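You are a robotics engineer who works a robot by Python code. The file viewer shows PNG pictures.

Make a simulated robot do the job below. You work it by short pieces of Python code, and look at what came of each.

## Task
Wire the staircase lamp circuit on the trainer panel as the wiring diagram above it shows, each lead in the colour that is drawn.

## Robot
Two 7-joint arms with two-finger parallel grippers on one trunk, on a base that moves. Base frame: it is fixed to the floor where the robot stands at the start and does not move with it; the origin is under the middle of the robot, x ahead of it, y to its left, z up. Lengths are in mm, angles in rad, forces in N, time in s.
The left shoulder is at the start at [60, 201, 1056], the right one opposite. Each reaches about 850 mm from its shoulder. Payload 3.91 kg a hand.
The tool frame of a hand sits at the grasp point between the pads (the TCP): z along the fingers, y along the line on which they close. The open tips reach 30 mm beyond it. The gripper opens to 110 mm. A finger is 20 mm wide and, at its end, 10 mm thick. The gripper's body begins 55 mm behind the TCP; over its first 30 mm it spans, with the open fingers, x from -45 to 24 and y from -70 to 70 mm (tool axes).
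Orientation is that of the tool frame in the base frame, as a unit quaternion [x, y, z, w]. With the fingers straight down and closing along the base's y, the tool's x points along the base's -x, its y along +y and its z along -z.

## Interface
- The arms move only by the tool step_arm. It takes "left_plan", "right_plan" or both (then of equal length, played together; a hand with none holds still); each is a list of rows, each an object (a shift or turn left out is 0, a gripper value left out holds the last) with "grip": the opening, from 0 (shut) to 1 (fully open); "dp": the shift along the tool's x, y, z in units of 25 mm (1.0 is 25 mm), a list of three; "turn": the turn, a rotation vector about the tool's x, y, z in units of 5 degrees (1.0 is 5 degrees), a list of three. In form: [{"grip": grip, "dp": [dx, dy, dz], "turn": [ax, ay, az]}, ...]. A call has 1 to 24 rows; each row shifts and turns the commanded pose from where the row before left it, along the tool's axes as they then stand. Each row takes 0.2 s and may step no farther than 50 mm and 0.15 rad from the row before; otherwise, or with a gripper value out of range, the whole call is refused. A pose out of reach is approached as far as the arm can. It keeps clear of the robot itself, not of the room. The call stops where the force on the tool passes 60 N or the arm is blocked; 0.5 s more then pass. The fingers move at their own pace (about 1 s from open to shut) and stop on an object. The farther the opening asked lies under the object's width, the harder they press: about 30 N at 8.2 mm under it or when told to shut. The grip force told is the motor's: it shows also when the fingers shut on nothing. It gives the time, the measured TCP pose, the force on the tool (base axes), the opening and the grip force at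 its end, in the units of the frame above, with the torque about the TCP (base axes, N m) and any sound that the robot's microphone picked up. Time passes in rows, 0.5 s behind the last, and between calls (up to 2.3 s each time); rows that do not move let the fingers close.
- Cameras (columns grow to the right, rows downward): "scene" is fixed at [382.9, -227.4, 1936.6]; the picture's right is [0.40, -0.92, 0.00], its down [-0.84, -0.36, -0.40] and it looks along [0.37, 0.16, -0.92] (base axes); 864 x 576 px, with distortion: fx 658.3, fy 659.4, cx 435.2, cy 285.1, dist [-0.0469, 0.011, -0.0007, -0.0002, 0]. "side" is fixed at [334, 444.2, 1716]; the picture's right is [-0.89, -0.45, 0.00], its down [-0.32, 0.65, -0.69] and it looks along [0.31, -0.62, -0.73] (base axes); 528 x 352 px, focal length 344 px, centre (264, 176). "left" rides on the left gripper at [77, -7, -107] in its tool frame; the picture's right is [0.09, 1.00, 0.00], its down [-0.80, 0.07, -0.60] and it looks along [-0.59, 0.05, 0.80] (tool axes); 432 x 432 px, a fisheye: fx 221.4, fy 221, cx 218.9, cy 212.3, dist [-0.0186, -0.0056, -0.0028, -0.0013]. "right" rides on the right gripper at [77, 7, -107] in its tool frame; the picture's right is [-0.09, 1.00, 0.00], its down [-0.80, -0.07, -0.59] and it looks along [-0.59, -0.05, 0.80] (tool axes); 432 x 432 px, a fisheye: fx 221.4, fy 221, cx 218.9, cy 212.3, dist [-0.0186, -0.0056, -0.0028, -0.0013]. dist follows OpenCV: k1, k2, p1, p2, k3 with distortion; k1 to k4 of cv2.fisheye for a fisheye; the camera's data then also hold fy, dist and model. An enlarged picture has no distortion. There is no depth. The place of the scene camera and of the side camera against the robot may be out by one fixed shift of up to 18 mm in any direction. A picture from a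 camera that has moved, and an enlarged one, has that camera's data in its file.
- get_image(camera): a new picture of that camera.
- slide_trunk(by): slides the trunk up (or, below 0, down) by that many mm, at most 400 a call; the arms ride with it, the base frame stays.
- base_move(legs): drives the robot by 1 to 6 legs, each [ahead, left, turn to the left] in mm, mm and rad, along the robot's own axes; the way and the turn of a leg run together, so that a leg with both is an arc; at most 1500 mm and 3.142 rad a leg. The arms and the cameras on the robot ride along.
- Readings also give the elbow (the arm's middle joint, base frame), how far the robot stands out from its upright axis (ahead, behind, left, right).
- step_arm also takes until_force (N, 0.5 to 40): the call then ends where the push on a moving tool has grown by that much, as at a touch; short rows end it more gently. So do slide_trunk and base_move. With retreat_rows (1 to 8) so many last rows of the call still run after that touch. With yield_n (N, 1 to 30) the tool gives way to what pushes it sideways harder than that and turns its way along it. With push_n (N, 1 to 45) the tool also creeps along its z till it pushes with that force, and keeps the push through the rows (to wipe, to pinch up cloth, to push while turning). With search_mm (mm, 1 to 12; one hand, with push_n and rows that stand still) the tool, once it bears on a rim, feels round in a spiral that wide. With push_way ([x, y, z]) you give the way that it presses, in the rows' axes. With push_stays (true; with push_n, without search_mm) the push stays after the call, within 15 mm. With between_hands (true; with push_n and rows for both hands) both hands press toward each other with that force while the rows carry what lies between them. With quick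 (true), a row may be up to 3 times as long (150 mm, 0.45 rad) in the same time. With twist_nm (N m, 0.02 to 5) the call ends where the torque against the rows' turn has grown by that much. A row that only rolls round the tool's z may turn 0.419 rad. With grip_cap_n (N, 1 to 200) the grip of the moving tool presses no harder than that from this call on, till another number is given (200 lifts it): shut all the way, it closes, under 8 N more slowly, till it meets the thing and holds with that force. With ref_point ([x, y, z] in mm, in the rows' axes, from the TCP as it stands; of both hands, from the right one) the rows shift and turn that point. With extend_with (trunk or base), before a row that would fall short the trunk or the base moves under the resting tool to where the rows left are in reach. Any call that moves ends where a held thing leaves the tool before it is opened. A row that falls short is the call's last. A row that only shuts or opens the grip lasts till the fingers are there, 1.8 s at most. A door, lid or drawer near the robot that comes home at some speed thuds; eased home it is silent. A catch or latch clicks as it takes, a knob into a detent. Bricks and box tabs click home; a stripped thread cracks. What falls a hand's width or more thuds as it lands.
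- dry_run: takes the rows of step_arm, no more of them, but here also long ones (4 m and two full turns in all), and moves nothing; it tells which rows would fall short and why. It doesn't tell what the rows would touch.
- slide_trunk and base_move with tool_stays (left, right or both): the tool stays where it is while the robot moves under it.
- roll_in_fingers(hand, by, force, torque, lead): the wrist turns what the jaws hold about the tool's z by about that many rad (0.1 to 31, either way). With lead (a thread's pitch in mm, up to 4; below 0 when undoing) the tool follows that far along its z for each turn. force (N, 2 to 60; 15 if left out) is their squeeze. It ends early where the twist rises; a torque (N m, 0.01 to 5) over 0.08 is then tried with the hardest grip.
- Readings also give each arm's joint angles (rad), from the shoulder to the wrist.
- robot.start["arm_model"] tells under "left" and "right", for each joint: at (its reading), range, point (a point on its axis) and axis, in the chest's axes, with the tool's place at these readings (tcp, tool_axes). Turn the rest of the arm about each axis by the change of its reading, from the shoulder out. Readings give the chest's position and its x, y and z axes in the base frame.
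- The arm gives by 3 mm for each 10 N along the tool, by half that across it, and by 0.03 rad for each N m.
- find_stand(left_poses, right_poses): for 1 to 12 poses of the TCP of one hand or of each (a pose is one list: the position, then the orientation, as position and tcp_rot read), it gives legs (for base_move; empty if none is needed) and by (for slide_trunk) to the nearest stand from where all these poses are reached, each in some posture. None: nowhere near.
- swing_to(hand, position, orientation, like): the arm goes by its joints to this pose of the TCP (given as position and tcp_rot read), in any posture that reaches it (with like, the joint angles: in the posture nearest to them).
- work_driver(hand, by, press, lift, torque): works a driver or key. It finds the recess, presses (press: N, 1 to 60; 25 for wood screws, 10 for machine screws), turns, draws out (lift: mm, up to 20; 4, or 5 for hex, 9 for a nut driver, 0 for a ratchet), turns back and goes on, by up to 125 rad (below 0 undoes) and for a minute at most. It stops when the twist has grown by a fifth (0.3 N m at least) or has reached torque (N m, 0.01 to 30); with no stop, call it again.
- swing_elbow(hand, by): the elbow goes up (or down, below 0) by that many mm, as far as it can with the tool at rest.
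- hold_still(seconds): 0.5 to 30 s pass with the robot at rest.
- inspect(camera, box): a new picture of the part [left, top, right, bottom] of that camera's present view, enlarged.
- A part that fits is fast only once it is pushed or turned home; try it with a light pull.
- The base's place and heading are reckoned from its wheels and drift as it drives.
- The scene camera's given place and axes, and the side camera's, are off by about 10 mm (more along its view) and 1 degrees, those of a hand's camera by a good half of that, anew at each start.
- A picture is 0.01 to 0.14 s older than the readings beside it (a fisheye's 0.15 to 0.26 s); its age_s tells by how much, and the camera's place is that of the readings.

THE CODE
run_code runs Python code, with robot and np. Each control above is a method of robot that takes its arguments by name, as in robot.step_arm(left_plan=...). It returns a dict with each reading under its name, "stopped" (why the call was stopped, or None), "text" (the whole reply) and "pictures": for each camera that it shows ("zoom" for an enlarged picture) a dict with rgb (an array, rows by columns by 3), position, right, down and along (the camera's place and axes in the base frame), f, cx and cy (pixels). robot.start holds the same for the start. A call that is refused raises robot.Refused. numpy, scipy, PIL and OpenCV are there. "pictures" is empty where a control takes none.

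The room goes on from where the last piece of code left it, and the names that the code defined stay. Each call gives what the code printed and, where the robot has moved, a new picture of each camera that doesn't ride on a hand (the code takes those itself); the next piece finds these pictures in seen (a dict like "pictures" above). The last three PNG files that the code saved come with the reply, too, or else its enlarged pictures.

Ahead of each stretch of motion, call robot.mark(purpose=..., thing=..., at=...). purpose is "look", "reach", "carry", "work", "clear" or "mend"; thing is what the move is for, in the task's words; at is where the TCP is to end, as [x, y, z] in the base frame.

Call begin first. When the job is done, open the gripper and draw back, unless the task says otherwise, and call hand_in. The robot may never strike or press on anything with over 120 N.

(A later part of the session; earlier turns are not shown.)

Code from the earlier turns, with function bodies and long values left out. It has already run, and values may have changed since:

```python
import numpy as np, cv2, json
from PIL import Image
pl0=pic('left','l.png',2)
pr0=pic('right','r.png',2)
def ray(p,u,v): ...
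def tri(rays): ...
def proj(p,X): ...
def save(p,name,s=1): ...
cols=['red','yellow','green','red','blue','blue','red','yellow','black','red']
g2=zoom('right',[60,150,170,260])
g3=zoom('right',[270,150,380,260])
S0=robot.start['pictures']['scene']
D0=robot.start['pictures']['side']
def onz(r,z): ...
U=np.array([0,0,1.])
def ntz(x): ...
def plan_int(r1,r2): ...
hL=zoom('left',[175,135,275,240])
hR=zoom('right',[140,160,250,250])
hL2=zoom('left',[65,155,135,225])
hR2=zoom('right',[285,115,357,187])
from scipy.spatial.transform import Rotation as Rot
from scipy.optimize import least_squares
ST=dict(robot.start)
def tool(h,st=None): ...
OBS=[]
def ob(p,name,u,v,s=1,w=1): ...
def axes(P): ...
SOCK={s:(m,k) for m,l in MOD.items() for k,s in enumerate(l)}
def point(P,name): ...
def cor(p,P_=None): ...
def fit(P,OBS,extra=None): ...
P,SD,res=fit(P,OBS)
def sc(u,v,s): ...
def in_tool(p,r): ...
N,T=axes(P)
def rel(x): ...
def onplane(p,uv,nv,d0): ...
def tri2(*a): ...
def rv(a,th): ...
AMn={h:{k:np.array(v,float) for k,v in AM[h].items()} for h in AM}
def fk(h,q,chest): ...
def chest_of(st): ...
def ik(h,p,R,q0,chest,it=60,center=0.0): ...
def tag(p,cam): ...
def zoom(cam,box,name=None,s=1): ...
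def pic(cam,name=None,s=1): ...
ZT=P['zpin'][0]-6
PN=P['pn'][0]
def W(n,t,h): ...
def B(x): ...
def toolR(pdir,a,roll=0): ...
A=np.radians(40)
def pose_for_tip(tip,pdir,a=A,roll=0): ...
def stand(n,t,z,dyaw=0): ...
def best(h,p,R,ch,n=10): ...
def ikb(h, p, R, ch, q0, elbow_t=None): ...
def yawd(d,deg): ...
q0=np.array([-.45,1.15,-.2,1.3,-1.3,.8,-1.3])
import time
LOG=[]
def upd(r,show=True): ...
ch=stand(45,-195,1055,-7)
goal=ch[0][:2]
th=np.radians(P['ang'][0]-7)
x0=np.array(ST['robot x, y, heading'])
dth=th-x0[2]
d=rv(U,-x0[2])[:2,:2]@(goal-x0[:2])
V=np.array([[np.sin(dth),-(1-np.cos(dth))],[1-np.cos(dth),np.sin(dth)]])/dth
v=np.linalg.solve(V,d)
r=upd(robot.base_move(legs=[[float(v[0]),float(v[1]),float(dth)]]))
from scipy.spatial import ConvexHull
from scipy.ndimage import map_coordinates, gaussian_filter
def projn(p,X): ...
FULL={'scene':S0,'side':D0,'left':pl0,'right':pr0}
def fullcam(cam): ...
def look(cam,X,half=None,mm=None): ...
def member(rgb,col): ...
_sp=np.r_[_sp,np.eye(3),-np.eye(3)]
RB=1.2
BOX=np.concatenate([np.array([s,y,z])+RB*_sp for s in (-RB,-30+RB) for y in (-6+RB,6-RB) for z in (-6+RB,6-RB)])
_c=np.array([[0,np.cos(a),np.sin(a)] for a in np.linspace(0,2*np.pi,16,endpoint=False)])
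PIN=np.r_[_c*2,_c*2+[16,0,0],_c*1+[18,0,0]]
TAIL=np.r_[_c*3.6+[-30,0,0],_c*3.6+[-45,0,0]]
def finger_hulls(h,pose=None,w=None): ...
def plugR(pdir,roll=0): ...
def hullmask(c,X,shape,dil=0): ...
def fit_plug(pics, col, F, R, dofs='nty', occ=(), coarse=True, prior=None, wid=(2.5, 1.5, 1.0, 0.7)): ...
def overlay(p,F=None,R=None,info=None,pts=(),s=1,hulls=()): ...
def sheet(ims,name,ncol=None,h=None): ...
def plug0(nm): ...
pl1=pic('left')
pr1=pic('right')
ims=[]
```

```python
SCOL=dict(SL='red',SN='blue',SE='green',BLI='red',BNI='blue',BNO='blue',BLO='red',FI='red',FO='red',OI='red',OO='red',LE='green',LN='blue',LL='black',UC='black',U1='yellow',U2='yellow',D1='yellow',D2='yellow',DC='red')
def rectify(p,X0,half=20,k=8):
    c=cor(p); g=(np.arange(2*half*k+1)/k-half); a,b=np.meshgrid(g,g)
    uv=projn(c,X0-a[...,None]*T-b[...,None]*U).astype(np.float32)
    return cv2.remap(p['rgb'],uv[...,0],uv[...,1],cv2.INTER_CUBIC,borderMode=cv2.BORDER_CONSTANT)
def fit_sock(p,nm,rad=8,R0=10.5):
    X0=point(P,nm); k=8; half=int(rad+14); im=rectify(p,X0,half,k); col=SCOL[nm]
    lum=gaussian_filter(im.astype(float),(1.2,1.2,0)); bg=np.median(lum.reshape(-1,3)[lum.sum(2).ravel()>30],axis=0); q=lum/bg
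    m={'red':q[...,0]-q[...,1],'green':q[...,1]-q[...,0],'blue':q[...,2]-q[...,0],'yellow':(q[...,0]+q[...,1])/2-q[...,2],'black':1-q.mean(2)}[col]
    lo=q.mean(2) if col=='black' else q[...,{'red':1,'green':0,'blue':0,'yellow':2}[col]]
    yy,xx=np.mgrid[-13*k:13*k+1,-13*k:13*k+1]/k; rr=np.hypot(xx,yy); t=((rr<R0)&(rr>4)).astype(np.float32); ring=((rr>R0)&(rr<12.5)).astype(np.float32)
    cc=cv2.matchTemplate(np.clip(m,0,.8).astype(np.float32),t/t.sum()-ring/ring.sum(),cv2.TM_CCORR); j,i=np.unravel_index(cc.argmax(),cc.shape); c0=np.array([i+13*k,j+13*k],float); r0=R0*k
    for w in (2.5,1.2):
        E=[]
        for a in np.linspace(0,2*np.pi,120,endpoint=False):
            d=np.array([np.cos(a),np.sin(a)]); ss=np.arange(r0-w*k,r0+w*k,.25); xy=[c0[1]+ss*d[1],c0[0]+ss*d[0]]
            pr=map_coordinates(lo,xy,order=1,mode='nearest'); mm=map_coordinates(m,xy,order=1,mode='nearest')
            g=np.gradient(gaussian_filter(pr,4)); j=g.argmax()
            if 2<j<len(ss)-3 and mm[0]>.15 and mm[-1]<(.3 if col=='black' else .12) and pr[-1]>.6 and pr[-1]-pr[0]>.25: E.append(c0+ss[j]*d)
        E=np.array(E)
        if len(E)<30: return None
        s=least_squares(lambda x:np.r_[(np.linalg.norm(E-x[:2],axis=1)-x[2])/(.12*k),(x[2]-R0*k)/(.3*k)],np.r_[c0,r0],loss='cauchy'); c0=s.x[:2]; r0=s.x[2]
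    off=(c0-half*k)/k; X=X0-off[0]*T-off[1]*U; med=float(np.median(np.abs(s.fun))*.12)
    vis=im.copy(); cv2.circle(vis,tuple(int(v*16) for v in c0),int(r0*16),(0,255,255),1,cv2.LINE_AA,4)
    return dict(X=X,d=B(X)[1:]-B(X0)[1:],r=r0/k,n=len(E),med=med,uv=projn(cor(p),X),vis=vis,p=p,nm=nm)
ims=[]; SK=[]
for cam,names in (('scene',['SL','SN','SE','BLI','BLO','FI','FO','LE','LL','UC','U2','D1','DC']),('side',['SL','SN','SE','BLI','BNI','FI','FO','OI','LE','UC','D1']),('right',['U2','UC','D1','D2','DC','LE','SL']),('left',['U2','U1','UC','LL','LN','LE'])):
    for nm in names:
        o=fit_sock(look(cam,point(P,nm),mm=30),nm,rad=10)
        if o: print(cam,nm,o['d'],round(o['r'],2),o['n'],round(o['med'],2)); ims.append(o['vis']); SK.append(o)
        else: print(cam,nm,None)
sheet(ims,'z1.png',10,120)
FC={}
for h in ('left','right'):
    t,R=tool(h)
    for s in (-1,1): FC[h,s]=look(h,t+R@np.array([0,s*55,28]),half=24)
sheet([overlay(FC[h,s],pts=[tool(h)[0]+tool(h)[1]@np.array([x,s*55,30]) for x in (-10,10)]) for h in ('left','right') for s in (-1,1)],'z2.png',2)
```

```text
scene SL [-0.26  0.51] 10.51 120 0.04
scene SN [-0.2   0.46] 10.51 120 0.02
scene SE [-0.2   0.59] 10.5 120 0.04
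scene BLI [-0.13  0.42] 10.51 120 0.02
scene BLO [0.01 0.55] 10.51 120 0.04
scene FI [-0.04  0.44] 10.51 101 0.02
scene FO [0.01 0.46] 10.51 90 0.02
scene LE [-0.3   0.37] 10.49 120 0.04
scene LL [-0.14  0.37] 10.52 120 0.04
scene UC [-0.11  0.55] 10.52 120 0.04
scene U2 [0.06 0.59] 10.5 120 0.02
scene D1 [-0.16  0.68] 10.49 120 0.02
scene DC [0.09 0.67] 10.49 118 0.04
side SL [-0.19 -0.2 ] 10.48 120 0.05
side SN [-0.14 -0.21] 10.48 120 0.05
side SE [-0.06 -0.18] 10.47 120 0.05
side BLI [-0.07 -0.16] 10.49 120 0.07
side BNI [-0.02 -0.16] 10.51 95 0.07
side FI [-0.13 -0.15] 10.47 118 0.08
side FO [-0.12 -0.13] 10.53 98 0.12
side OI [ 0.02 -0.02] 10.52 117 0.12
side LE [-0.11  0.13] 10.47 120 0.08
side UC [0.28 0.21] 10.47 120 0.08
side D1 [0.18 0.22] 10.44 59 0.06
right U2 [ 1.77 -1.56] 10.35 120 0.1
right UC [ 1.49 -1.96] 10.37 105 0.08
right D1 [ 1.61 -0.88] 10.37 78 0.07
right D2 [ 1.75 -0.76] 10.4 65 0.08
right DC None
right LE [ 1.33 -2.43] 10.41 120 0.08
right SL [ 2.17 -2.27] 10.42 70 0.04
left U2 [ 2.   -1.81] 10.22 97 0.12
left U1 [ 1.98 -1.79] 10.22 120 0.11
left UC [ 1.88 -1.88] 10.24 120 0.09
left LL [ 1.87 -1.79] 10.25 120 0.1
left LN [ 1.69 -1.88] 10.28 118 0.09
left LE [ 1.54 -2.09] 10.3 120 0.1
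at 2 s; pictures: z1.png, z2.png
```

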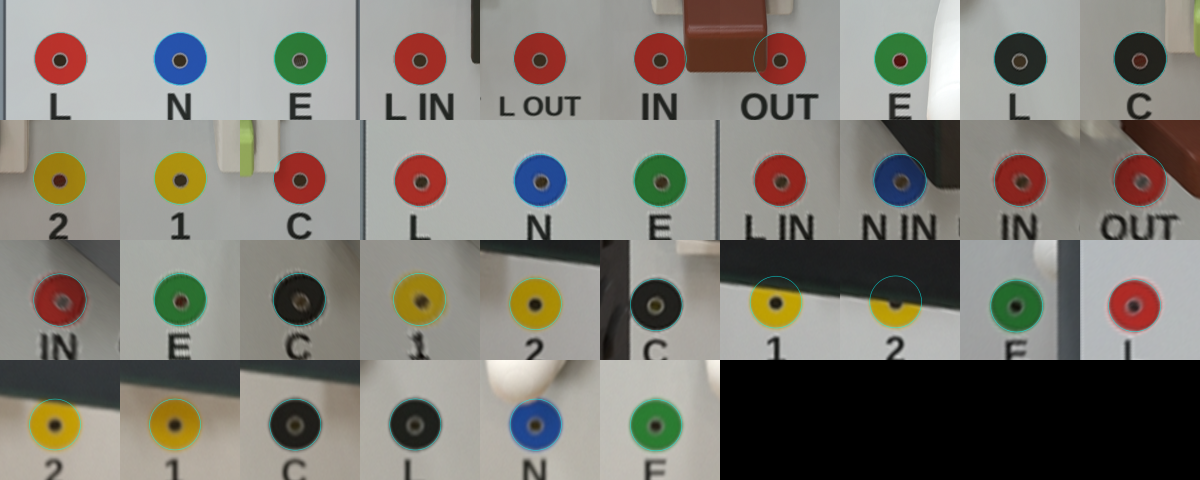

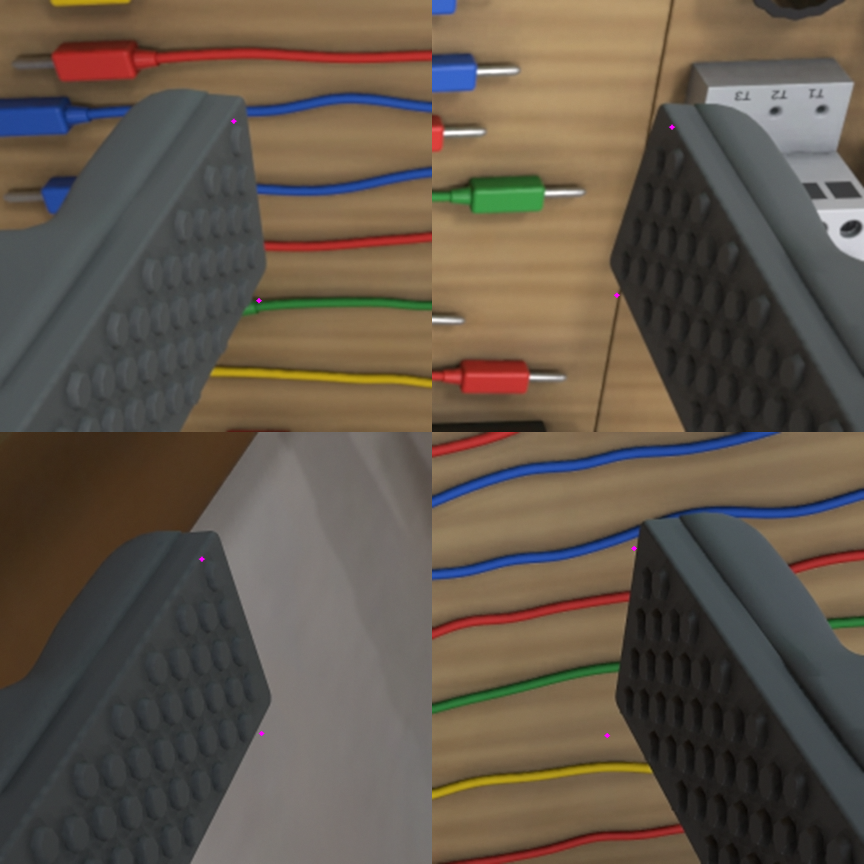

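```python
for p in (hL,hL2,hR,hR2,g2,g3): p['old']=True
P['odo']=np.zeros(3); P['fing']=np.array([0.,9.5,0.,30.])
def cor(p,P_=None):
    Q=P_ or P; c=Q['c'+p['cam']]; q=dict(p)
    Rt=p['tool'][1] if 'tool' in p else np.eye(3)
    dR=Rot.from_rotvec(Rt@np.radians(c[3:])).as_matrix(); pos=np.array(p['position'])+Rt@c[:3]
    if p.get('old'):
        Ro=rv(U,np.radians(Q['odo'][2])); pos=Ro@pos+np.r_[Q['odo'][:2],0]; dR=Ro@dR
    if p.get('jit') in Q: pos=pos+Q[p['jit']]
    q['position']=pos
    for k in ('right','down','along'): q[k]=dR@np.array(p[k])
    return q
PLUG={}
for i in range(10):
    for e in 'LR':
        nm=f'{e}{i}'; F,R=plug0(nm); P['c'+nm]=ntz(F-15*R[:,0])[:2]; PLUG[nm]=R
OB2=[o for o in OBS if o[1] not in SOCK]
OB2=[(p,n,uv,w*.6) for p,n,uv,w in OB2]
for o in SK:
    if o['n']>=85: OB2.append((o['p'],o['nm'],o['uv'],3*1000/o['p']['f']*(2 if o['p']['cam']=='scene' else 1)))
def hand_occ(): return finger_hulls('left')+finger_hulls('right')
for cam in ('scene','left','right','side'):
    for nm in PLUG:
        if cam=='scene' and nm in ('L7','L8','L9','R9','L6'): continue
        if cam=='side' and nm not in ('L0','L1','L2','L3','L7','L9','R0','R1','R2','R3','R7','R9'): continue
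        R=PLUG[nm]; F=point(P,'c'+nm)+15*R[:,0]; z=look(cam,F-15*R[:,0],mm=30)
        oc=finger_hulls(cam) if cam in('left','right') else ()
        c=cor(z); m=np.zeros(z['rgb'].shape[:2],np.uint8)
        for X in oc: m|=hullmask(c,X,m.shape,25)
        if (m&hullmask(c,F+BOX@R.T,m.shape)).any(): continue
        F2,R2,inf=fit_plug([z],cols[int(nm[1])],F,R,occ=oc,coarse=5)
        if inf['n']>60 and inf['med']<.6:
            OB2.append((z,'c'+nm,projn(c,F2-15*R2[:,0]),2.5*np.linalg.norm(F-c['position'])/c['f']))
            if cam=='scene': PLUG[nm]=R2
            print(cam,nm,(B(F2)-B(F))[:2],inf['med'],end=' | ')
FOB=[]
for (h,s),pts in {('left',-1):[(245,96),(266,268)],('left',1):[(230,103),(178,263)],('right',-1):[(218,99),(272,268)],('right',1):[(209,87),(183,269)]}.items():
    for sx,q in zip((1,-1),pts): FOB.append((FC[h,s],sx,s,np.array(q,float)))
def extra(Q):
    f=Q['fing']; r=list((f-[0,9.5,0,30])/[.7,1,.7,1.5])+list(Q['odo']/[5,5,.4])
    for p,sx,s,q in FOB:
        t,R=p['tool']; r+=list((projn(cor(p,Q),t+R@np.array([f[0]+sx*f[1],s*(p['grip']/2+f[2]),f[3]]))-q)/3)
    for k in Q:
        if k.startswith('jit'): r+=list(Q[k]/.7)
    return r
t0=time.time(); P,SD,res=fit(P,OB2,extra); print('\n',time.time()-t0)
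for k in P:
    if k[0] not in 'LR' and k[:2] not in ('cL','cR'): print(k,P[k],SD[k])
print(np.sqrt(np.mean(res**2)),np.abs(res).max())
def rebase():
    global N,T,ZT,PN
    N,T=axes(P); ZT=P['zpin'][0]-6; PN=P['pn'][0]
rebase()
```

```text
scene L0 [1.11 1.  ] 0.32 | scene R0 [-0.29 -0.28] 0.34 | scene L1 [0.63 0.84] 0.24 | scene R1 [-0.83 -0.12] 0.23 | scene L2 [0.74 0.83] 0.3 | scene R2 [-0.65 -0.42] 0.34 | scene L3 [0.15 0.73] 0.24 | scene R3 [-0.55  0.01] 0.27 | scene L4 [0.31 0.9 ] 0.24 | scene R4 [-0.26 -0.25] 0.26 | scene L5 [0.13 0.74] 0.22 | scene R5 [-0.4   0.16] 0.26 | scene R6 [-0.51 -0.38] 0.22 | scene R7 [-0.36 -0.01] 0.15 | scene R8 [-0.59  0.26] 0.08 | left L0 [0.03 2.17] 0.4 | left L1 [-0.14  2.29] 0.27 | left L3 [-1.22  2.03] 0.56 | left L4 [0.03 2.05] 0.46 | left L5 [0.15 2.1 ] 0.57 | left L6 [-0.63  1.59] 0.48 | left L7 [0.15 2.06] 0.17 | left R7 [0.09 1.68] 0.24 | left R8 [-0.96  2.97] 0.34 | left L9 [0.44 1.92] 0.53 | left R9 [0.79 1.66] 0.39 | right R0 [-0.09  0.94] 0.29 | right R1 [-1.13  1.03] 0.17 | right R2 [-1.42  1.03] 0.37 | right R3 [-0.36  1.08] 0.33 | right R4 [-0.12  1.35] 0.3 | right L5 [-0.16  0.8 ] 0.54 | right R5 [-0.53  1.81] 0.43 | right R6 [-0.76  1.08] 0.34 | right L7 [-0.21  0.61] 0.12 | right R7 [-0.31  1.28] 0.17 | right L9 [0.26 0.89] 0.5 | right R9 [-0.21  1.68] 0.24 | side L0 [-0.38  0.16] 0.32 | side R0 [-0.18 -0.95] 0.29 | side L1 [-0.19  0.04] 0.24 | side R1 [-1.03 -1.3 ] 0.18 | side L2 [-0.37 -0.04] 0.32 | side R2 [-0.22 -0.86] 0.25 | side L3 [-0.57 -0.05] 0.24 | side R3 [-0.75 -0.45] 0.28 | side L7 [0.24 0.16] 0.18 | side R7 [-0.49 -0.21] 0.08 | side L9 [0.49 0.08] 0.25 | side R9 [-0.86  0.63] 0.19 | code10:65: RuntimeWarning: invalid value encountered in sqrt
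  cov=np.linalg.pinv(s.jac.T@s.jac); return Q,un(np.sqrt(np.diag(cov))),s.fun

 44.59149360656738
ang [14.67] [0.11]
pn [745.23] [1.83]
ztop [1001.31] [2.16]
zbot [871.29] [2.35]
zpin [802.51] [2.39]
pitch [40.05] [0.09]
tS [-18.51] [1.24]
tB [-153.72] [1.1]
tF [-339.] [1.06]
tO [-455.16] [1.3]
tLa [-41.55] [1.26]
tU [-221.89] [1.09]
tD [-404.06] [1.13]
cscene [ 13.89   7.85 -13.63  -0.26   0.35  -0.08] [2.05 2.28 2.29 0.11 0.09 0.11]
cside [ 11.47   3.1  -23.54  -0.14  -0.27  -0.21] [2.04 1.91 2.46 0.08 0.08 0.1 ]
cleft [ 2.97 -0.32 -6.9   0.17 -0.02  0.22] [1.06 0.34 1.77 0.07 0.11 0.1 ]
cright [-2.64 -2.17 -1.76  0.31 -0.33 -0.47] [1.03 0.3  1.75 0.07 0.11 0.1 ]
odo [-1.05  0.7   0.09] [0.5  1.01 0.08]
fing [ 0.16  9.58 -0.12 30.73] [0.68 0.15 0.57 1.4 ]
0.4253639508068083 2.9430880572928
at 2 s; pictures: 146_zoom.png, 147_zoom.png, 148_zoom.png
```

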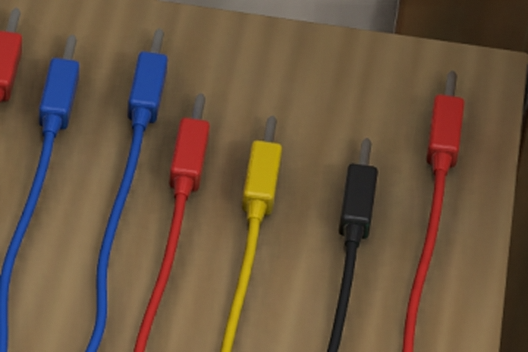

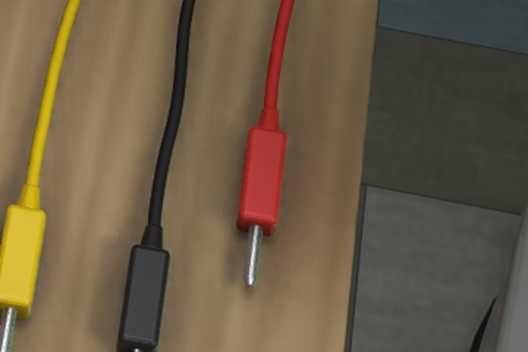

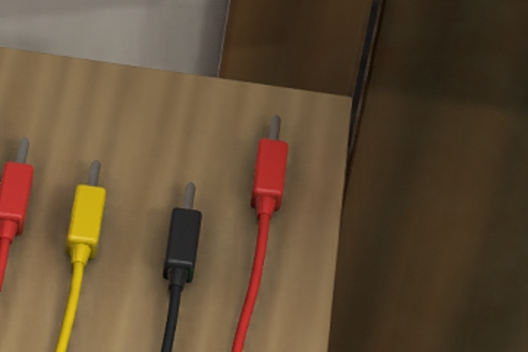

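```python
from scipy.interpolate import PchipInterpolator, CubicSpline
from scipy.spatial.transform import RotationSpline, Slerp
for p,q in ((g3,(580,603)),(g2,(238,700))):
    o,d=in_tool(p,ray(cor(p),*sc(*q,2))); print('rail corner',o+d*(-55-o[2])/d[2])
for q in ((92,660),(790,650),(135,570),(742,548)):
    o,d=in_tool(pr0,ray(cor(pr0),*sc(*q,2))); print('housing',o+d*(24-o[0])/d[0])
CT=np.array([0,0,30.])
def curve(keys,ss=None):
    # keys: poses (TCP position, R); the finger end runs on a smooth curve through them
    C=np.array([p+R@CT for p,R in keys]); Rs=Rot.from_matrix([R for p,R in keys])
    ss=np.array(ss if ss is not None else np.r_[0,np.cumsum([max(np.linalg.norm(C[i+1]-C[i]),300*(Rs[i].inv()*Rs[i+1]).magnitude(),1e-3)**.7 for i in range(len(C)-1)])],float); ss=ss/ss[-1]
    Cb=np.array([B(c) for c in C]); sp=PchipInterpolator(ss,Cb); q=Rs.as_quat()
    for i in range(1,len(q)):
        if q[i]@q[i-1]<0: q[i]*=-1
    sq=PchipInterpolator(ss,q)
    def f(s):
        R=Rot.from_quat(sq(s)).as_matrix(); c=sp(s); return (c[:,0:1]+PN)*N+c[:,1:2]*T+(c[:,2:3]+ZT)*U-R@CT,R
    return f
def timed(fs,vmax=42,wmax=.135,slow_end=1.,slow_start=1.,nmin=2):
    s=np.linspace(0,1,401); c=np.zeros(400)
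    for f in fs.values():
        p,R=f(s); r=Rot.from_matrix(R); c=np.maximum(c,np.maximum(np.linalg.norm(np.diff(p,axis=0),axis=1)/vmax,(r[:-1].inv()*r[1:]).magnitude()/wmax))
    c=np.maximum(c,1e-7); L=np.r_[0,np.cumsum(c)]; mid=(L[1:]+L[:-1])/2
    v=np.minimum(1,np.minimum(np.sqrt(2*.6/slow_start*mid),np.sqrt(2*.45/slow_end*(L[-1]-mid)))); tt=np.r_[0,np.cumsum(c/np.maximum(v,1e-3))]
    n=max(nmin,int(np.ceil(tt[-1]))); sn=np.interp(np.linspace(0,tt[-1],n+1),tt,s); sn[-1]=1
    return {h:list(zip(*f(sn))) for h,f in fs.items()},sn
def rows_of(poses,grip=None):
    out=[]
    for k in range(1,len(poses)):
        (p0,R0),(p1,R1)=poses[k-1],poses[k]
        row={'dp':(R0.T@(p1-p0)/25).round(4).tolist(),'turn':(np.degrees(Rot.from_matrix(R0.T@R1).as_rotvec())/5).round(4).tolist()}
        g=grip(k,len(poses)-1) if callable(grip) else grip
        if g is not None: row['grip']=round(float(g)/110,4)
        out.append(row)
    return out
def gpts(w):
    o=[]
    for s in (-1,1):
        for x in (-10,10):
            for z,th in ((30,8),(26,10),(15,15),(-10,15),(-30,15),(-55,17)): o+=[[x,s*(w/2+th),z],[x,s*w/2,z]]
    nf=len(o)
    for x in (-45,-20,0,24):
        for y in np.linspace(-65,65,7):
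            for z in (-55,-70,-85,-110): o.append([x,y,z])
    for z in (-120,-150,-180,-205,-250):
        for a in np.linspace(0,2*np.pi,12,endpoint=False): o.append([55*np.cos(a),55*np.sin(a),z])
    for x in (60,92):
        for y in (-22,22):
            for z in (-95,-125): o.append([x,y,z])
    return np.array(o,float),nf
def ts(nm): return B(point(P,nm))[1]
PLUGGED=[]
def obstacles():
    hb=P['zbot'][0]-ZT; ht=P['ztop'][0]-ZT
    o={'panel':([0,-540,22],[110,11,308]),'wall':([100,-900,-800],[300,900,2000]),'door':([-1200,-900,-800],[200,-618,2000]),
     'breaker':([-16,ts('BNO')-16,ht+32],[0,ts('BNI')+15,ht+68]),'lever':([-25,ts('BNO')+12,ht+38],[0,ts('BNI')-12,ht+52]),
     'fuse':([-22,ts('FO')-4,ht+38],[0,ts('FI')+4,ht+62]),'overload':([-18,ts('OO')-9,ht+32],[0,ts('OI')+9,ht+68]),'olbtn':([-27,ts('OO'),ht+44],[0,ts('OI')-14,ht+56]),
     'usw':([-17,ts('U1')-28,hb+31],[0,ts('U1')+28,hb+68]),'dsw':([-17,ts('D2')-28,hb+31],[0,ts('D2')+28,hb+68]),'bulb':([-33,ts('LN')-18,hb+32],[0,ts('LN')+18,hb+68]),
     'relays':([-215,32,0],[-60,190,75])}
    for s in PLUGGED:
        b=B(point(P,s)); o['plug'+s]=([-38,b[1]-7,b[2]-7],[0,b[1]+7,b[2]+7])
    return o
def clear(poses,w,skip=()):
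    G,nf=gpts(w); best={}
    for k,(p,R) in enumerate(poses):
        X=p+G@R.T; b=np.stack([X@N-PN,X@T,X[:,2]-ZT],1)
        ds={n:np.linalg.norm(np.maximum(0,np.maximum(np.array(lo)-b,b-np.array(hi))),axis=1).min() for n,(lo,hi) in obstacles().items() if n not in skip}
        ds['table(body)']=b[nf:,2].min(); ds['table(fing)']=b[:nf,2].min()
        for n,d in ds.items():
            if n not in best or d<best[n][0]: best[n]=(round(float(d),1),k)
    return {n:v for n,v in best.items() if v[0]<25}
def sim(h,poses,q=None):
    q=np.array(q if q is not None else ST[h+'_joint angles']); ch=chest_of(ST); out=[]
    for p,R in poses: q,e,pts=ik(h,p,R,q,ch,center=.02); out.append((q,e,pts))
    return out
def grasp_pose(ctr,pdir,dh=0,back=0):
    # finger ends over the plug's body; dh: height of the fingers' low corner over the table
    R=toolR(pdir,A); p=np.array(pdir)/np.linalg.norm(pdir); c=np.array(ctr,float).copy(); c[2]=ZT+dh+10*np.cos(A)
    return c+p*(2.5-back)-R@CT,R
def shift(pose,n=0,t=0,h=0): return pose[0]+N*n+T*t+U*h,pose[1]
gR0=grasp_pose(point(P,'cR0'),yawd(-T,27)); print(B(point(P,'cR0')),clear([gR0],33))
pre=shift(gR0,-14,14,45)
mid=(W(-210,-440,230)-Slerp([0,1],Rot.from_matrix([tool('right')[1],pre[1]]))(.7).as_matrix()@CT,Slerp([0,1],Rot.from_matrix([tool('right')[1],pre[1]]))(.7).as_matrix())
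Lwait=pose_for_tip(W(-110,10,130),yawd(T,-35))
fs={'right':curve([tool('right'),mid,pre],[0,.65,1]),'left':curve([tool('left'),Lwait],[0,1])}
PS,sn=timed(fs); print(len(sn)-1,clear(PS['right'],33),clear(PS['left'],30))
SS={h:sim(h,PS[h]) for h in PS}
for k in range(0,len(sn),3): print(k,[(SS[h][k][0].round(2).tolist(),B(SS[h][k][2][3]).round().tolist(),B(SS[h][k][2][5]).round().tolist()) for h in PS])
r=robot.dry_run(left_plan=rows_of(PS['left']),right_plan=rows_of(PS['right'])); print(r)
```

```text
rail corner [ 24.94  54.29 -55.  ]
rail corner [ 24.84 -52.37 -55.  ]
housing [ 24.   -51.69 -94.4 ]
housing [ 24.    50.89 -94.75]
housing [ 24.   -50.2  -75.15]
housing [ 24.    50.06 -75.32]
[ -46.54 -447.64    6.  ] {'panel': (10.0, 0), 'table(fing)': (0.0, 0)}
20 {'panel': (24.0, 20)} {}
0 [([0.22, -0.02, 0.72, 1.45, -0.3, 1.87, 0.43], [-687.0, -511.0, 577.0], [-401.0, -422.0, 666.0]), ([-0.92, 0.21, -0.06, 1.34, -0.22, 1.86, 0.83], [-566.0, 57.0, 589.0], [-392.0, -187.0, 676.0])]
3 [([0.12, 0.12, 0.71, 1.44, -0.47, 1.91, 0.25], [-639.0, -522.0, 572.0], [-362.0, -398.0, 642.0]), ([-0.88, 0.26, -0.13, 1.38, -0.26, 1.83, 0.56], [-556.0, 45.0, 589.0], [-357.0, -190.0, 642.0])]
6 [([-0.09, 0.27, 0.53, 1.46, -0.65, 1.88, -0.05], [-588.0, -512.0, 567.0], [-316.0, -361.0, 592.0]), ([-0.85, 0.35, -0.22, 1.43, -0.35, 1.78, 0.18], [-537.0, 20.0, 587.0], [-314.0, -198.0, 590.0])]
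9 [([-0.3, 0.42, 0.27, 1.5, -0.81, 1.74, -0.36], [-543.0, -482.0, 563.0], [-276.0, -326.0, 523.0]), ([-0.84, 0.47, -0.33, 1.48, -0.47, 1.67, -0.21], [-516.0, -14.0, 581.0], [-279.0, -210.0, 527.0])]
12 [([-0.43, 0.59, 0.05, 1.51, -0.93, 1.54, -0.61], [-498.0, -442.0, 549.0], [-240.0, -301.0, 444.0]), ([-0.83, 0.58, -0.43, 1.56, -0.61, 1.49, -0.56], [-496.0, -47.0, 571.0], [-259.0, -214.0, 456.0])]
15 [([-0.47, 0.82, -0.1, 1.45, -1.05, 1.32, -0.8], [-444.0, -400.0, 514.0], [-203.0, -284.0, 353.0]), ([-0.79, 0.7, -0.49, 1.66, -0.79, 1.24, -0.8], [-472.0, -74.0, 555.0], [-247.0, -203.0, 381.0])]
18 [([-0.44, 1.13, -0.19, 1.27, -1.2, 1.1, -0.98], [-382.0, -361.0, 440.0], [-157.0, -276.0, 241.0]), ([-0.72, 0.83, -0.55, 1.73, -1.03, 0.96, -0.94], [-439.0, -97.0, 530.0], [-235.0, -174.0, 306.0])]
{'stopped': None, 'text': 'every row is in reach', 'every row is in reach': '', 'pictures': {}}
at 2 s; pictures: scene, side
```

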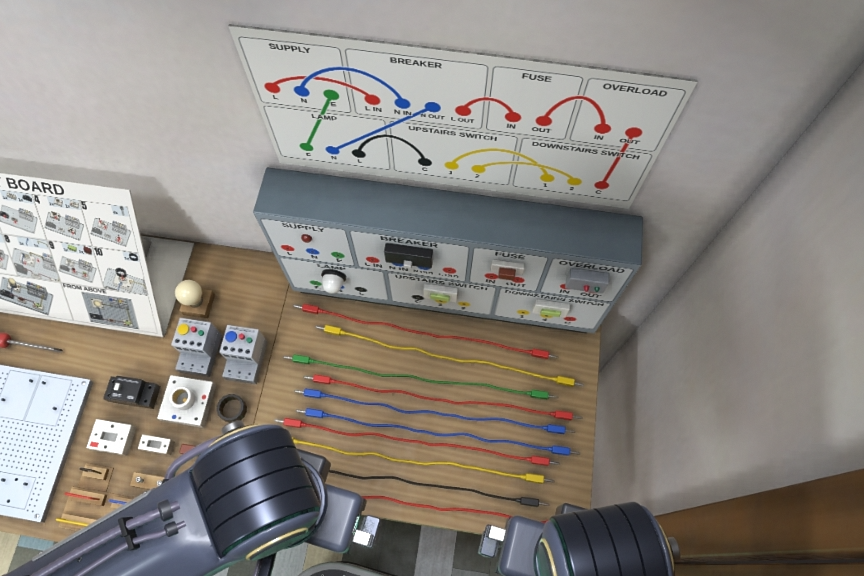

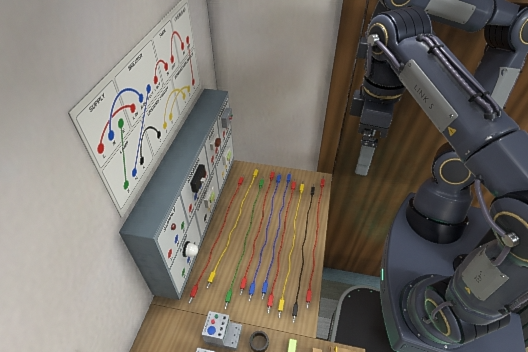

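```python
for q in [(185,210),(215,211),(245,235),(275,275),(305,315),(365,322),(445,420),(480,452),(606,592)]:
    o,d=in_tool(g3,ray(cor(g3),*sc(*q,2))); x=o+d*(10-o[0])/d[0]; print((x[1:]-[55,0]).round(1),end=' ')
def armdist(a,b):
    def segs(o):
        pts,p,R=o; L=[(pts[3],pts[5]),(pts[5],p-R[:,2]*55),(p-R[:,2]*75-R[:,1]*30,p-R[:,2]*75+R[:,1]*30)]
        return np.concatenate([np.linspace(u,v,9) for u,v in L])
    return np.linalg.norm(segs(a)[:,None]-segs(b)[None],axis=2).min()
def check(PS,w=24,skip=()):
    n=len(next(iter(PS.values()))); full={h:PS.get(h,[tool(h)]*n) for h in ('left','right')}; SS={h:sim(h,full[h]) for h in full}
    dd=[armdist(*[(SS[h][k][2],*full[h][k]) for h in full]) for k in range(n)]
    print('rows',n-1,'arms apart',round(min(dd)),int(np.argmin(dd)),'R elbow t',round(min(B(s[2][3])[1] for s in SS['right'])))
    for h in PS: print('  ',h,clear(PS[h],w,skip),'ikerr',round(max(s[1] for s in SS[h]),1),'q end',SS[h][-1][0],'minJ4,J6',round(min(s[0][3] for s in SS[h]),2),round(min(s[0][5] for s in SS[h]),2))
    print('  ',robot.dry_run(**{h+'_plan':rows_of(PS[h])[:24] for h in PS})['text'])
def run(PS,grip=None,hold=0,**kw):
    plans={}
    for h in PS:
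        g=(grip or {}).get(h); plans[h+'_plan']=rows_of(PS[h],g)+[{'dp':[0,0,0]}]*hold
    r=upd(robot.step_arm(**plans,**kw)); report(r,{h:PS[h][-1] for h in PS}); return r
def report(r,goal={}):
    extra_=[k for k in r if k not in robot.start and k!='pictures']
    print('t',r['clock'],'stopped',r['stopped'],{k:r[k] for k in extra_},'chest z',r['chest position'][2])
    for h in goal:
        p,R=tool(h); f=np.array(r[h+'_wrist_force'])
        print('  ',h,'err',ntz(p-goal[h][0]),'rot',np.degrees(Rot.from_matrix(R@goal[h][1].T).magnitude()).round(2),'F',ntz(f),'w',r[h+'_gripper_width'],r[h+'_gripper_force'],'q',np.array(r[h+'_joint angles']),'elbow',B(r[h+'_elbow']).round())
def ramp(w0,w1,a=0.,b=.7): return lambda k,n: w0+(w1-w0)*np.clip((k/n-a)/(b-a),0,1)
def mark(purpose,thing,pose): robot.mark(purpose=purpose,thing=thing,at=np.round(pose[0]).tolist())
gR0=grasp_pose(point(P,'cR0'),yawd(-T,20)); pre=shift(gR0,-12,10,40)
Rm=Slerp([0,1],Rot.from_matrix([tool('right')[1],pre[1]]))(.7).as_matrix(); mid=(W(-200,-440,210)-Rm@CT,Rm)
Lwait=pose_for_tip(W(-85,15,110),yawd(T,-50))
PS,sn=timed({'right':curve([tool('right'),mid,pre],[0,.65,1]),'left':curve([tool('left'),Lwait],[0,1])}); check(PS,29)
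mark('reach','red lead nearest the panel, right plug',pre)
r=run(PS,{'right':ramp(110,29),'left':ramp(110,24)})
pl=pic('left');pr=pic('right'); sheet([pl['rgb'],pr['rgb']],'z1.png',2,600)
```

```text
[ 5.1 32.2] [ 8.5 31.3] [ 9.7 24.4] [ 9.5 14.2] [9.4 5.2] [14.6  3. ] [ 14.2 -15.2] [ 14.8 -20.3] [ 15.2 -38.7] rows 21 arms apart 114 12 R elbow t -523
   right {'panel': (13.6, 21)} ikerr 0.0 q end [-0.43  1.31 -0.28  1.04 -1.08  1.11 -1.08] minJ4,J6 1.04 1.11
   left {} ikerr 0.0 q end [-0.65  0.86 -0.61  1.86 -1.45  0.62 -0.84] minJ4,J6 1.34 0.62
   every row is in reach
t 7.2 stopped None {"left joints allow a turn about the tool's z of": [2.094, -3.84], "right joints allow a turn about the tool's z of": [4.014, -1.92]} chest z 1054.3
   right err [-0.02  3.43  1.64] rot 0.21 F [ 0.43 -0.32 -0.4 ] w 29.2 0.1 q [-0.12  1.32  0.39  1.05 -1.68  1.45 -1.01] elbow [-346. -431.  352.]
   left err [-1.68 -0.58 -0.8 ] rot 0.15 F [ 0.34  0.12 -0.6 ] w 24.1 0.1 q [-0.35  0.75 -0.21  1.87 -1.63  0.88 -0.83] elbow [-401.  -17.  514.]
at 7 s; pictures: scene, side, z1.png
```

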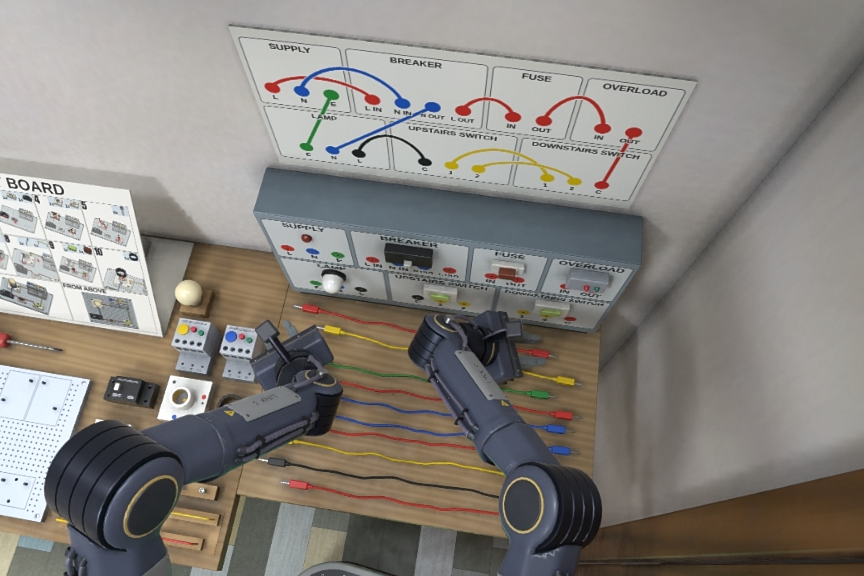

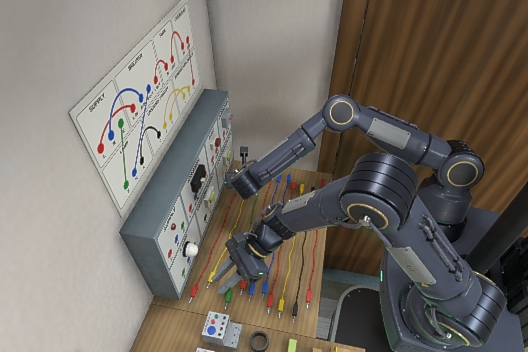

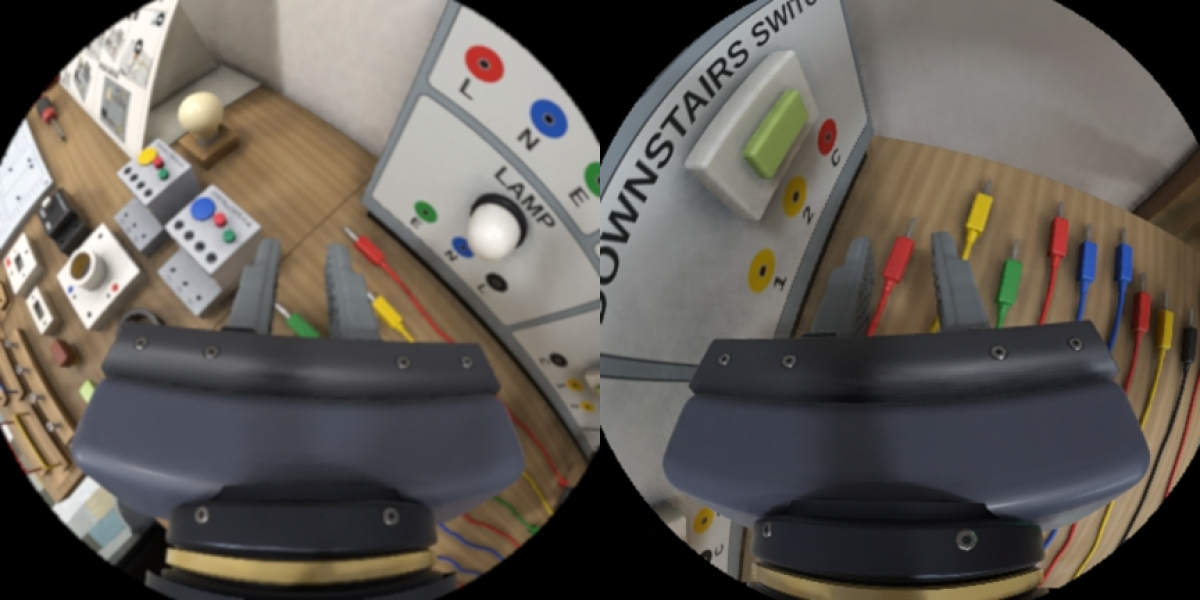

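```python
def zlook(cam,X,mm=30):
    c=cor(fullcam(cam)); uv=proj(c,X); d=X-c['position']
    H,Wd=c['rgb'].shape[:2]
    if d@c['along']<.45*np.linalg.norm(d) or not(8<uv[0]<Wd-8 and 8<uv[1]<H-8): return None
    return look(cam,X,mm=mm)
def body_hides(cam,X):
    if cam not in('left','right'): return False
    t,R=tool(cam); o=R.T@(cor(fullcam(cam))['position']-t); x=R.T@(X-t); d=x-o
    for s in np.linspace(.2,.9,40):
        q=o+s*d
        if -45<q[0]<27 and abs(q[1])<57 and -200<q[2]<-53: return True
    return False
def survey(cam,socks=(),plugs=(),wmul=1,add=True):
    out=[]; ims=[]
    for nm in socks:
        X=point(P,nm)
        if body_hides(cam,X): continue
        z=zlook(cam,X,22)
        if z is None: continue
        o=fit_sock(z,nm,rad=6)
        if o and o['n']>=85 and o['med']<.15:
            out.append((z,nm,o['uv'],wmul*4*np.linalg.norm(X-z['position'])/z['f'])); print(cam,nm,o['d'],round(o['r'],2),o['n'],end=' | '); ims.append(o['vis'])
    for nm in plugs:
        R=PLUG[nm]; X=point(P,'c'+nm); F=X+15*R[:,0]
        if body_hides(cam,X-15*R[:,0]): continue
        z=zlook(cam,X,32)
        if z is None: continue
        oc=finger_hulls(cam) if cam in('left','right') else (); c=cor(z); m=np.zeros(z['rgb'].shape[:2],np.uint8)
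        for H_ in oc: m|=hullmask(c,H_,m.shape,6)
        if (m&hullmask(c,F+BOX@R.T,m.shape)).any(): continue
        F2,R2,inf=fit_plug([z],cols[int(nm[1])],F,R,occ=oc,coarse=6)
        if inf['n']>50 and inf['med']<.5:
            out.append((z,'c'+nm,projn(c,F2-15*R2[:,0]),wmul*2.5*np.linalg.norm(X-c['position'])/c['f'])); print(cam,nm,(B(F2-15*R2[:,0])-B(X))[:2],inf['med'],end=' | '); ims.append(overlay(z,F2,R2))
    print()
    return out,ims
def fit2(P,OBS,extra,free=None):
    keys=[k for k in P if (free is None or free(k))]; x0=np.concatenate([P[k] for k in keys])
    def un(x):
        Q=dict(P);i=0
        for k in keys: Q[k]=x[i:i+len(P[k])]; i+=len(P[k])
        return Q
    grp={}
    for p,name,uv,w in OBS:
        key=(p['cam'],bool(p.get('old')),p.get('jit'),tuple(np.round(p['position'],1)))
        g=grp.setdefault(key,dict(p=p,names=[],d=[],w=[])); g['names'].append(name); g['d'].append(ray(p,*uv)[1]); g['w'].append(w*p['f'])
    for g in grp.values():
        g['d']=np.array(g['d']); g['w']=np.array(g['w']); g['M']=np.array([g['p'][k] for k in('right','down','along')]); g['Mi']=np.linalg.inv(g['M'])
        g['e1']=np.cross(g['d'],[.3,.5,.81]); g['e1']/=np.linalg.norm(g['e1'],axis=1)[:,None]; g['e2']=np.cross(g['d'],g['e1'])
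    names=sorted({n for g in grp.values() for n in g['names']})
    def f(x):
        Q=un(x); X={n:point(Q,n) for n in names}; res=[]
        for g in grp.values():
            c=cor(g['p'],Q); dR=(g['Mi']@np.array([c[k] for k in('right','down','along')])).T
            v=(np.array([X[n] for n in g['names']])-c['position'])@dR; v/=np.linalg.norm(v,axis=1)[:,None]
            res+=[(v*g['e1']).sum(1)*g['w'],(v*g['e2']).sum(1)*g['w']]
        for c,s,a in (('scene',10,.6),('side',10,.6),('left',3.5,.4),('right',3.5,.4)): res+=[Q['c'+c][:3]/s,Q['c'+c][3:]/a]
        res+=[(Q['pitch']-40)/.03,np.array(extra(Q))]
        return np.concatenate(res)
    s=least_squares(f,x0,loss='soft_l1',f_scale=2,max_nfev=25); Q=un(s.x)
    sd=np.sqrt(np.abs(np.diag(np.linalg.pinv(s.jac.T@s.jac)))); SD={};i=0
    for k in keys: SD[k]=sd[i:i+len(P[k])]; i+=len(P[k])
    return Q,SD,s.fun
def refit(verbose=True):
    global P
    P,SD,res=fit2(P,OB2,extra,free=lambda k:k[0] not in 'LR'); rebase()
    if verbose: print({k:(P[k].round(2).tolist(),SD[k].round(1).tolist()) for k in SD if k[:2] not in('cL','cR') and k[0]!='t'},'rms',np.sqrt(np.mean(res**2)).round(2))
OB2=[o for o in OB2 if o[1][0]=='c' or o[1] in SOCK]
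def addview(obs,name):
    P['jit'+name]=np.zeros(3)
    for o in obs: o[0]['jit']='jit'+name
    OB2.extend(obs)
o1,i1=survey('left',['SL','SN','LE','LN','LL','UC'],['L0','L1','L2']); o2,i2=survey('right',['D1','D2','DC','U2'],[f'R{i}' for i in range(9)])
addview(o1,'l1'); addview(o2,'r1')
o3,i3=survey('scene',[],['L6','L7','L8','L9','R9']); OB2.extend(o3)
sheet(i1+i2,'z1.png',7,170)
t0=time.time(); refit(); print(time.time()-t0)
```

```text
left SL [ 5.03 -0.03] 10.7 120 | left SN [ 4.15 -0.02] 10.7 120 | left LE [ 4.35 -3.53] 10.76 120 | left LN [ 3.46 -3.39] 10.72 96 | left LL [ 2.58 -3.25] 10.69 120 | left UC [ 0.72 -2.9 ] 10.54 120 | left L0 [-3.51  4.59] 0.35 | 
right D1 [4.19 0.54] 10.49 120 | right D2 [4.27 0.3 ] 10.52 120 | right DC [4.44 0.27] 10.49 120 | right R1 [0.2  5.15] 0.15 | right R3 [0.55 4.8 ] 0.08 | right R4 [0.45 4.61] 0.27 | right R5 [0.59 4.62] 0.26 | right R8 [1.93 4.36] 0.18 | 
scene L9 [-0.31  0.03] 0.22 | 
{'ang': ([14.9], [0.1]), 'pn': ([742.69], [0.9]), 'ztop': ([1001.41], [1.5]), 'zbot': ([871.48], [1.5]), 'zpin': ([802.84], [1.5]), 'pitch': ([40.0], [0.0]), 'cscene': ([12.17, 11.14, -14.54, -0.37, 0.32, 0.11], [1.5, 2.0, 1.6, 0.1, 0.1, 0.1]), 'cside': ([8.27, 3.8, -24.78, -0.17, -0.25, 0.0], [1.6, 1.2, 1.8, 0.1, 0.1, 0.1]), 'cleft': ([2.64, -0.93, -7.29, 0.06, 0.14, -0.05], [0.9, 0.3, 1.4, 0.1, 0.1, 0.1]), 'cright': ([-2.96, -2.96, -1.43, 0.16, -0.26, -0.77], [0.9, 0.3, 1.4, 0.1, 0.1, 0.1]), 'odo': ([-0.0, 0.0, 0.0], [5.0, 5.0, 0.4]), 'fing': ([0.14, 9.57, -0.16, 30.78], [0.6, 0.1, 0.5, 1.1]), 'jitl1': ([1.53, -1.37, -1.8], [0.8, 0.8, 0.6]), 'jitr1': ([-0.43, -1.49, 0.37], [0.6, 0.8, 0.6])} rms 0.58
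2.832035541534424
at 7 s; pictures: z1.png
```

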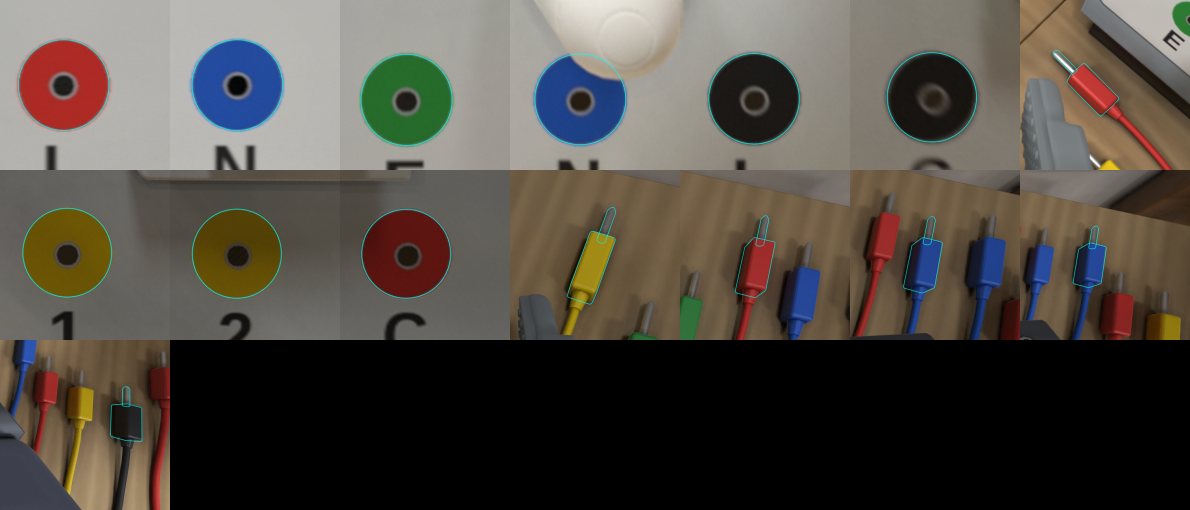

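```python
def raw(h): return np.array(ST[h+'_position'],float),Rot.from_quat(ST[h+'_tcp_rot']).as_matrix()
JIT={'left':'jitl1','right':'jitr1'}
def applyj(pose,j): return pose[0]+j[:3],Rot.from_rotvec(np.radians(j[3:])).as_matrix()@pose[1]
def tool(h): return applyj(raw(h),P[JIT[h]])
def tag(p,cam):
    p['cam']=cam
    if cam in ('left','right'): p['tool']=raw(cam); p['grip']=ST[cam+'_gripper_width']; p['jit']=JIT[cam]
    return p
def fullcam(cam):
    p=dict(FULL[cam])
    if cam in ('left','right'):
        t0,R0=p['tool']; t1,R1=raw(cam); M=R1@R0.T
        p['position']=t1+M@(p['position']-t0)
        for k in ('right','down','along'): p[k]=M@p[k]
        tag(p,cam)
    return p
def cor(p,P_=None,nojit=False):
    Q=P_ or P; c=Q['c'+p['cam']]; q=dict(p)
    Rt=p['tool'][1] if 'tool' in p else np.eye(3)
    dR=Rot.from_rotvec(Rt@np.radians(c[3:])).as_matrix(); pos=np.array(p['position'])+Rt@c[:3]
    if p.get('jit') in Q and not nojit:
        j=Q[p['jit']]; Rj=Rot.from_rotvec(np.radians(j[3:])).as_matrix(); t=p['tool'][0]; pos=t+j[:3]+Rj@(pos-t); dR=Rj@dR
    q['position']=pos
    for k in ('right','down','along'): q[k]=dR@np.array(p[k])
    return q
P.pop('odo')
for k in ('jitl0','jitr0','jitl1','jitr1'): P[k]=np.zeros(6)
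for p,n,uv,w in OB2:
    if p['cam'] in('left','right') and 'jit' not in p: p['jit']='jit'+p['cam'][0]+'0'
def extra(Q):
    f=Q['fing']; r=list((f-[0,9.5,0,30])/[.3,1,.7,.5])
    for p,sx,s,q in FOB:
        t,R=p['tool']; r+=list((projn(cor(p,Q,True),t+R@np.array([f[0]+sx*f[1],s*(p['grip']/2+f[2]),f[3]]))-q)/(1.5*p['f']/1500))
    for k in Q:
        if k.startswith('jit'): r+=list(Q[k]/[2.5,2.5,2.5,.3,.3,.3])
    return r
refit()
F2_={}
for h in ('left','right'):
    t,R=tool(h); F2_[h]=look(h,t+R@np.array([0,0,28]),half=33)
sheet([overlay(F2_[h],pts=[tool(h)[0]+tool(h)[1]@np.array([x,s*F2_[h]['grip']/2,30]) for x in (-9.6,9.6) for s in(-1,1)],s=1.5) for h in F2_],'z1.png',2)
```

```text
{'ang': ([14.9], [0.2]), 'pn': ([742.66], [1.7]), 'ztop': ([1002.59], [2.0]), 'zbot': ([872.58], [2.1]), 'zpin': ([804.03], [2.1]), 'pitch': ([40.0], [0.0]), 'cscene': ([12.95, 10.0, -13.32, -0.31, 0.37, 0.13], [2.1, 2.4, 2.2, 0.1, 0.1, 0.1]), 'cside': ([8.0, 3.47, -22.87, -0.14, -0.24, 0.01], [2.4, 1.8, 2.5, 0.1, 0.1, 0.1]), 'cleft': ([2.62, -0.78, -7.23, 0.07, 0.0, 0.09], [1.0, 0.6, 1.5, 0.2, 0.2, 0.1]), 'cright': ([-3.35, -2.71, -2.28, 0.19, -0.14, -0.59], [1.0, 0.7, 1.5, 0.2, 0.2, 0.1]), 'fing': ([0.06, 9.56, -0.25, 30.14], [0.3, 0.1, 0.6, 0.5]), 'jitl1': ([2.09, -1.01, -0.43, 0.1, -0.04, 0.02], [1.6, 1.5, 1.4, 0.2, 0.2, 0.2]), 'jitr1': ([-0.31, -1.88, 1.08, -0.17, 0.14, 0.12], [1.5, 1.6, 1.4, 0.3, 0.2, 0.2]), 'jitl0': ([-2.56, 0.76, 0.12, -0.07, -0.11, 0.1], [1.6, 1.6, 1.4, 0.2, 0.2, 0.2]), 'jitr0': ([-0.48, 1.27, 0.9, -0.07, -0.12, 0.12], [1.6, 1.6, 1.5, 0.2, 0.2, 0.2])} rms 0.43
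at 7 s; pictures: z1.png
```

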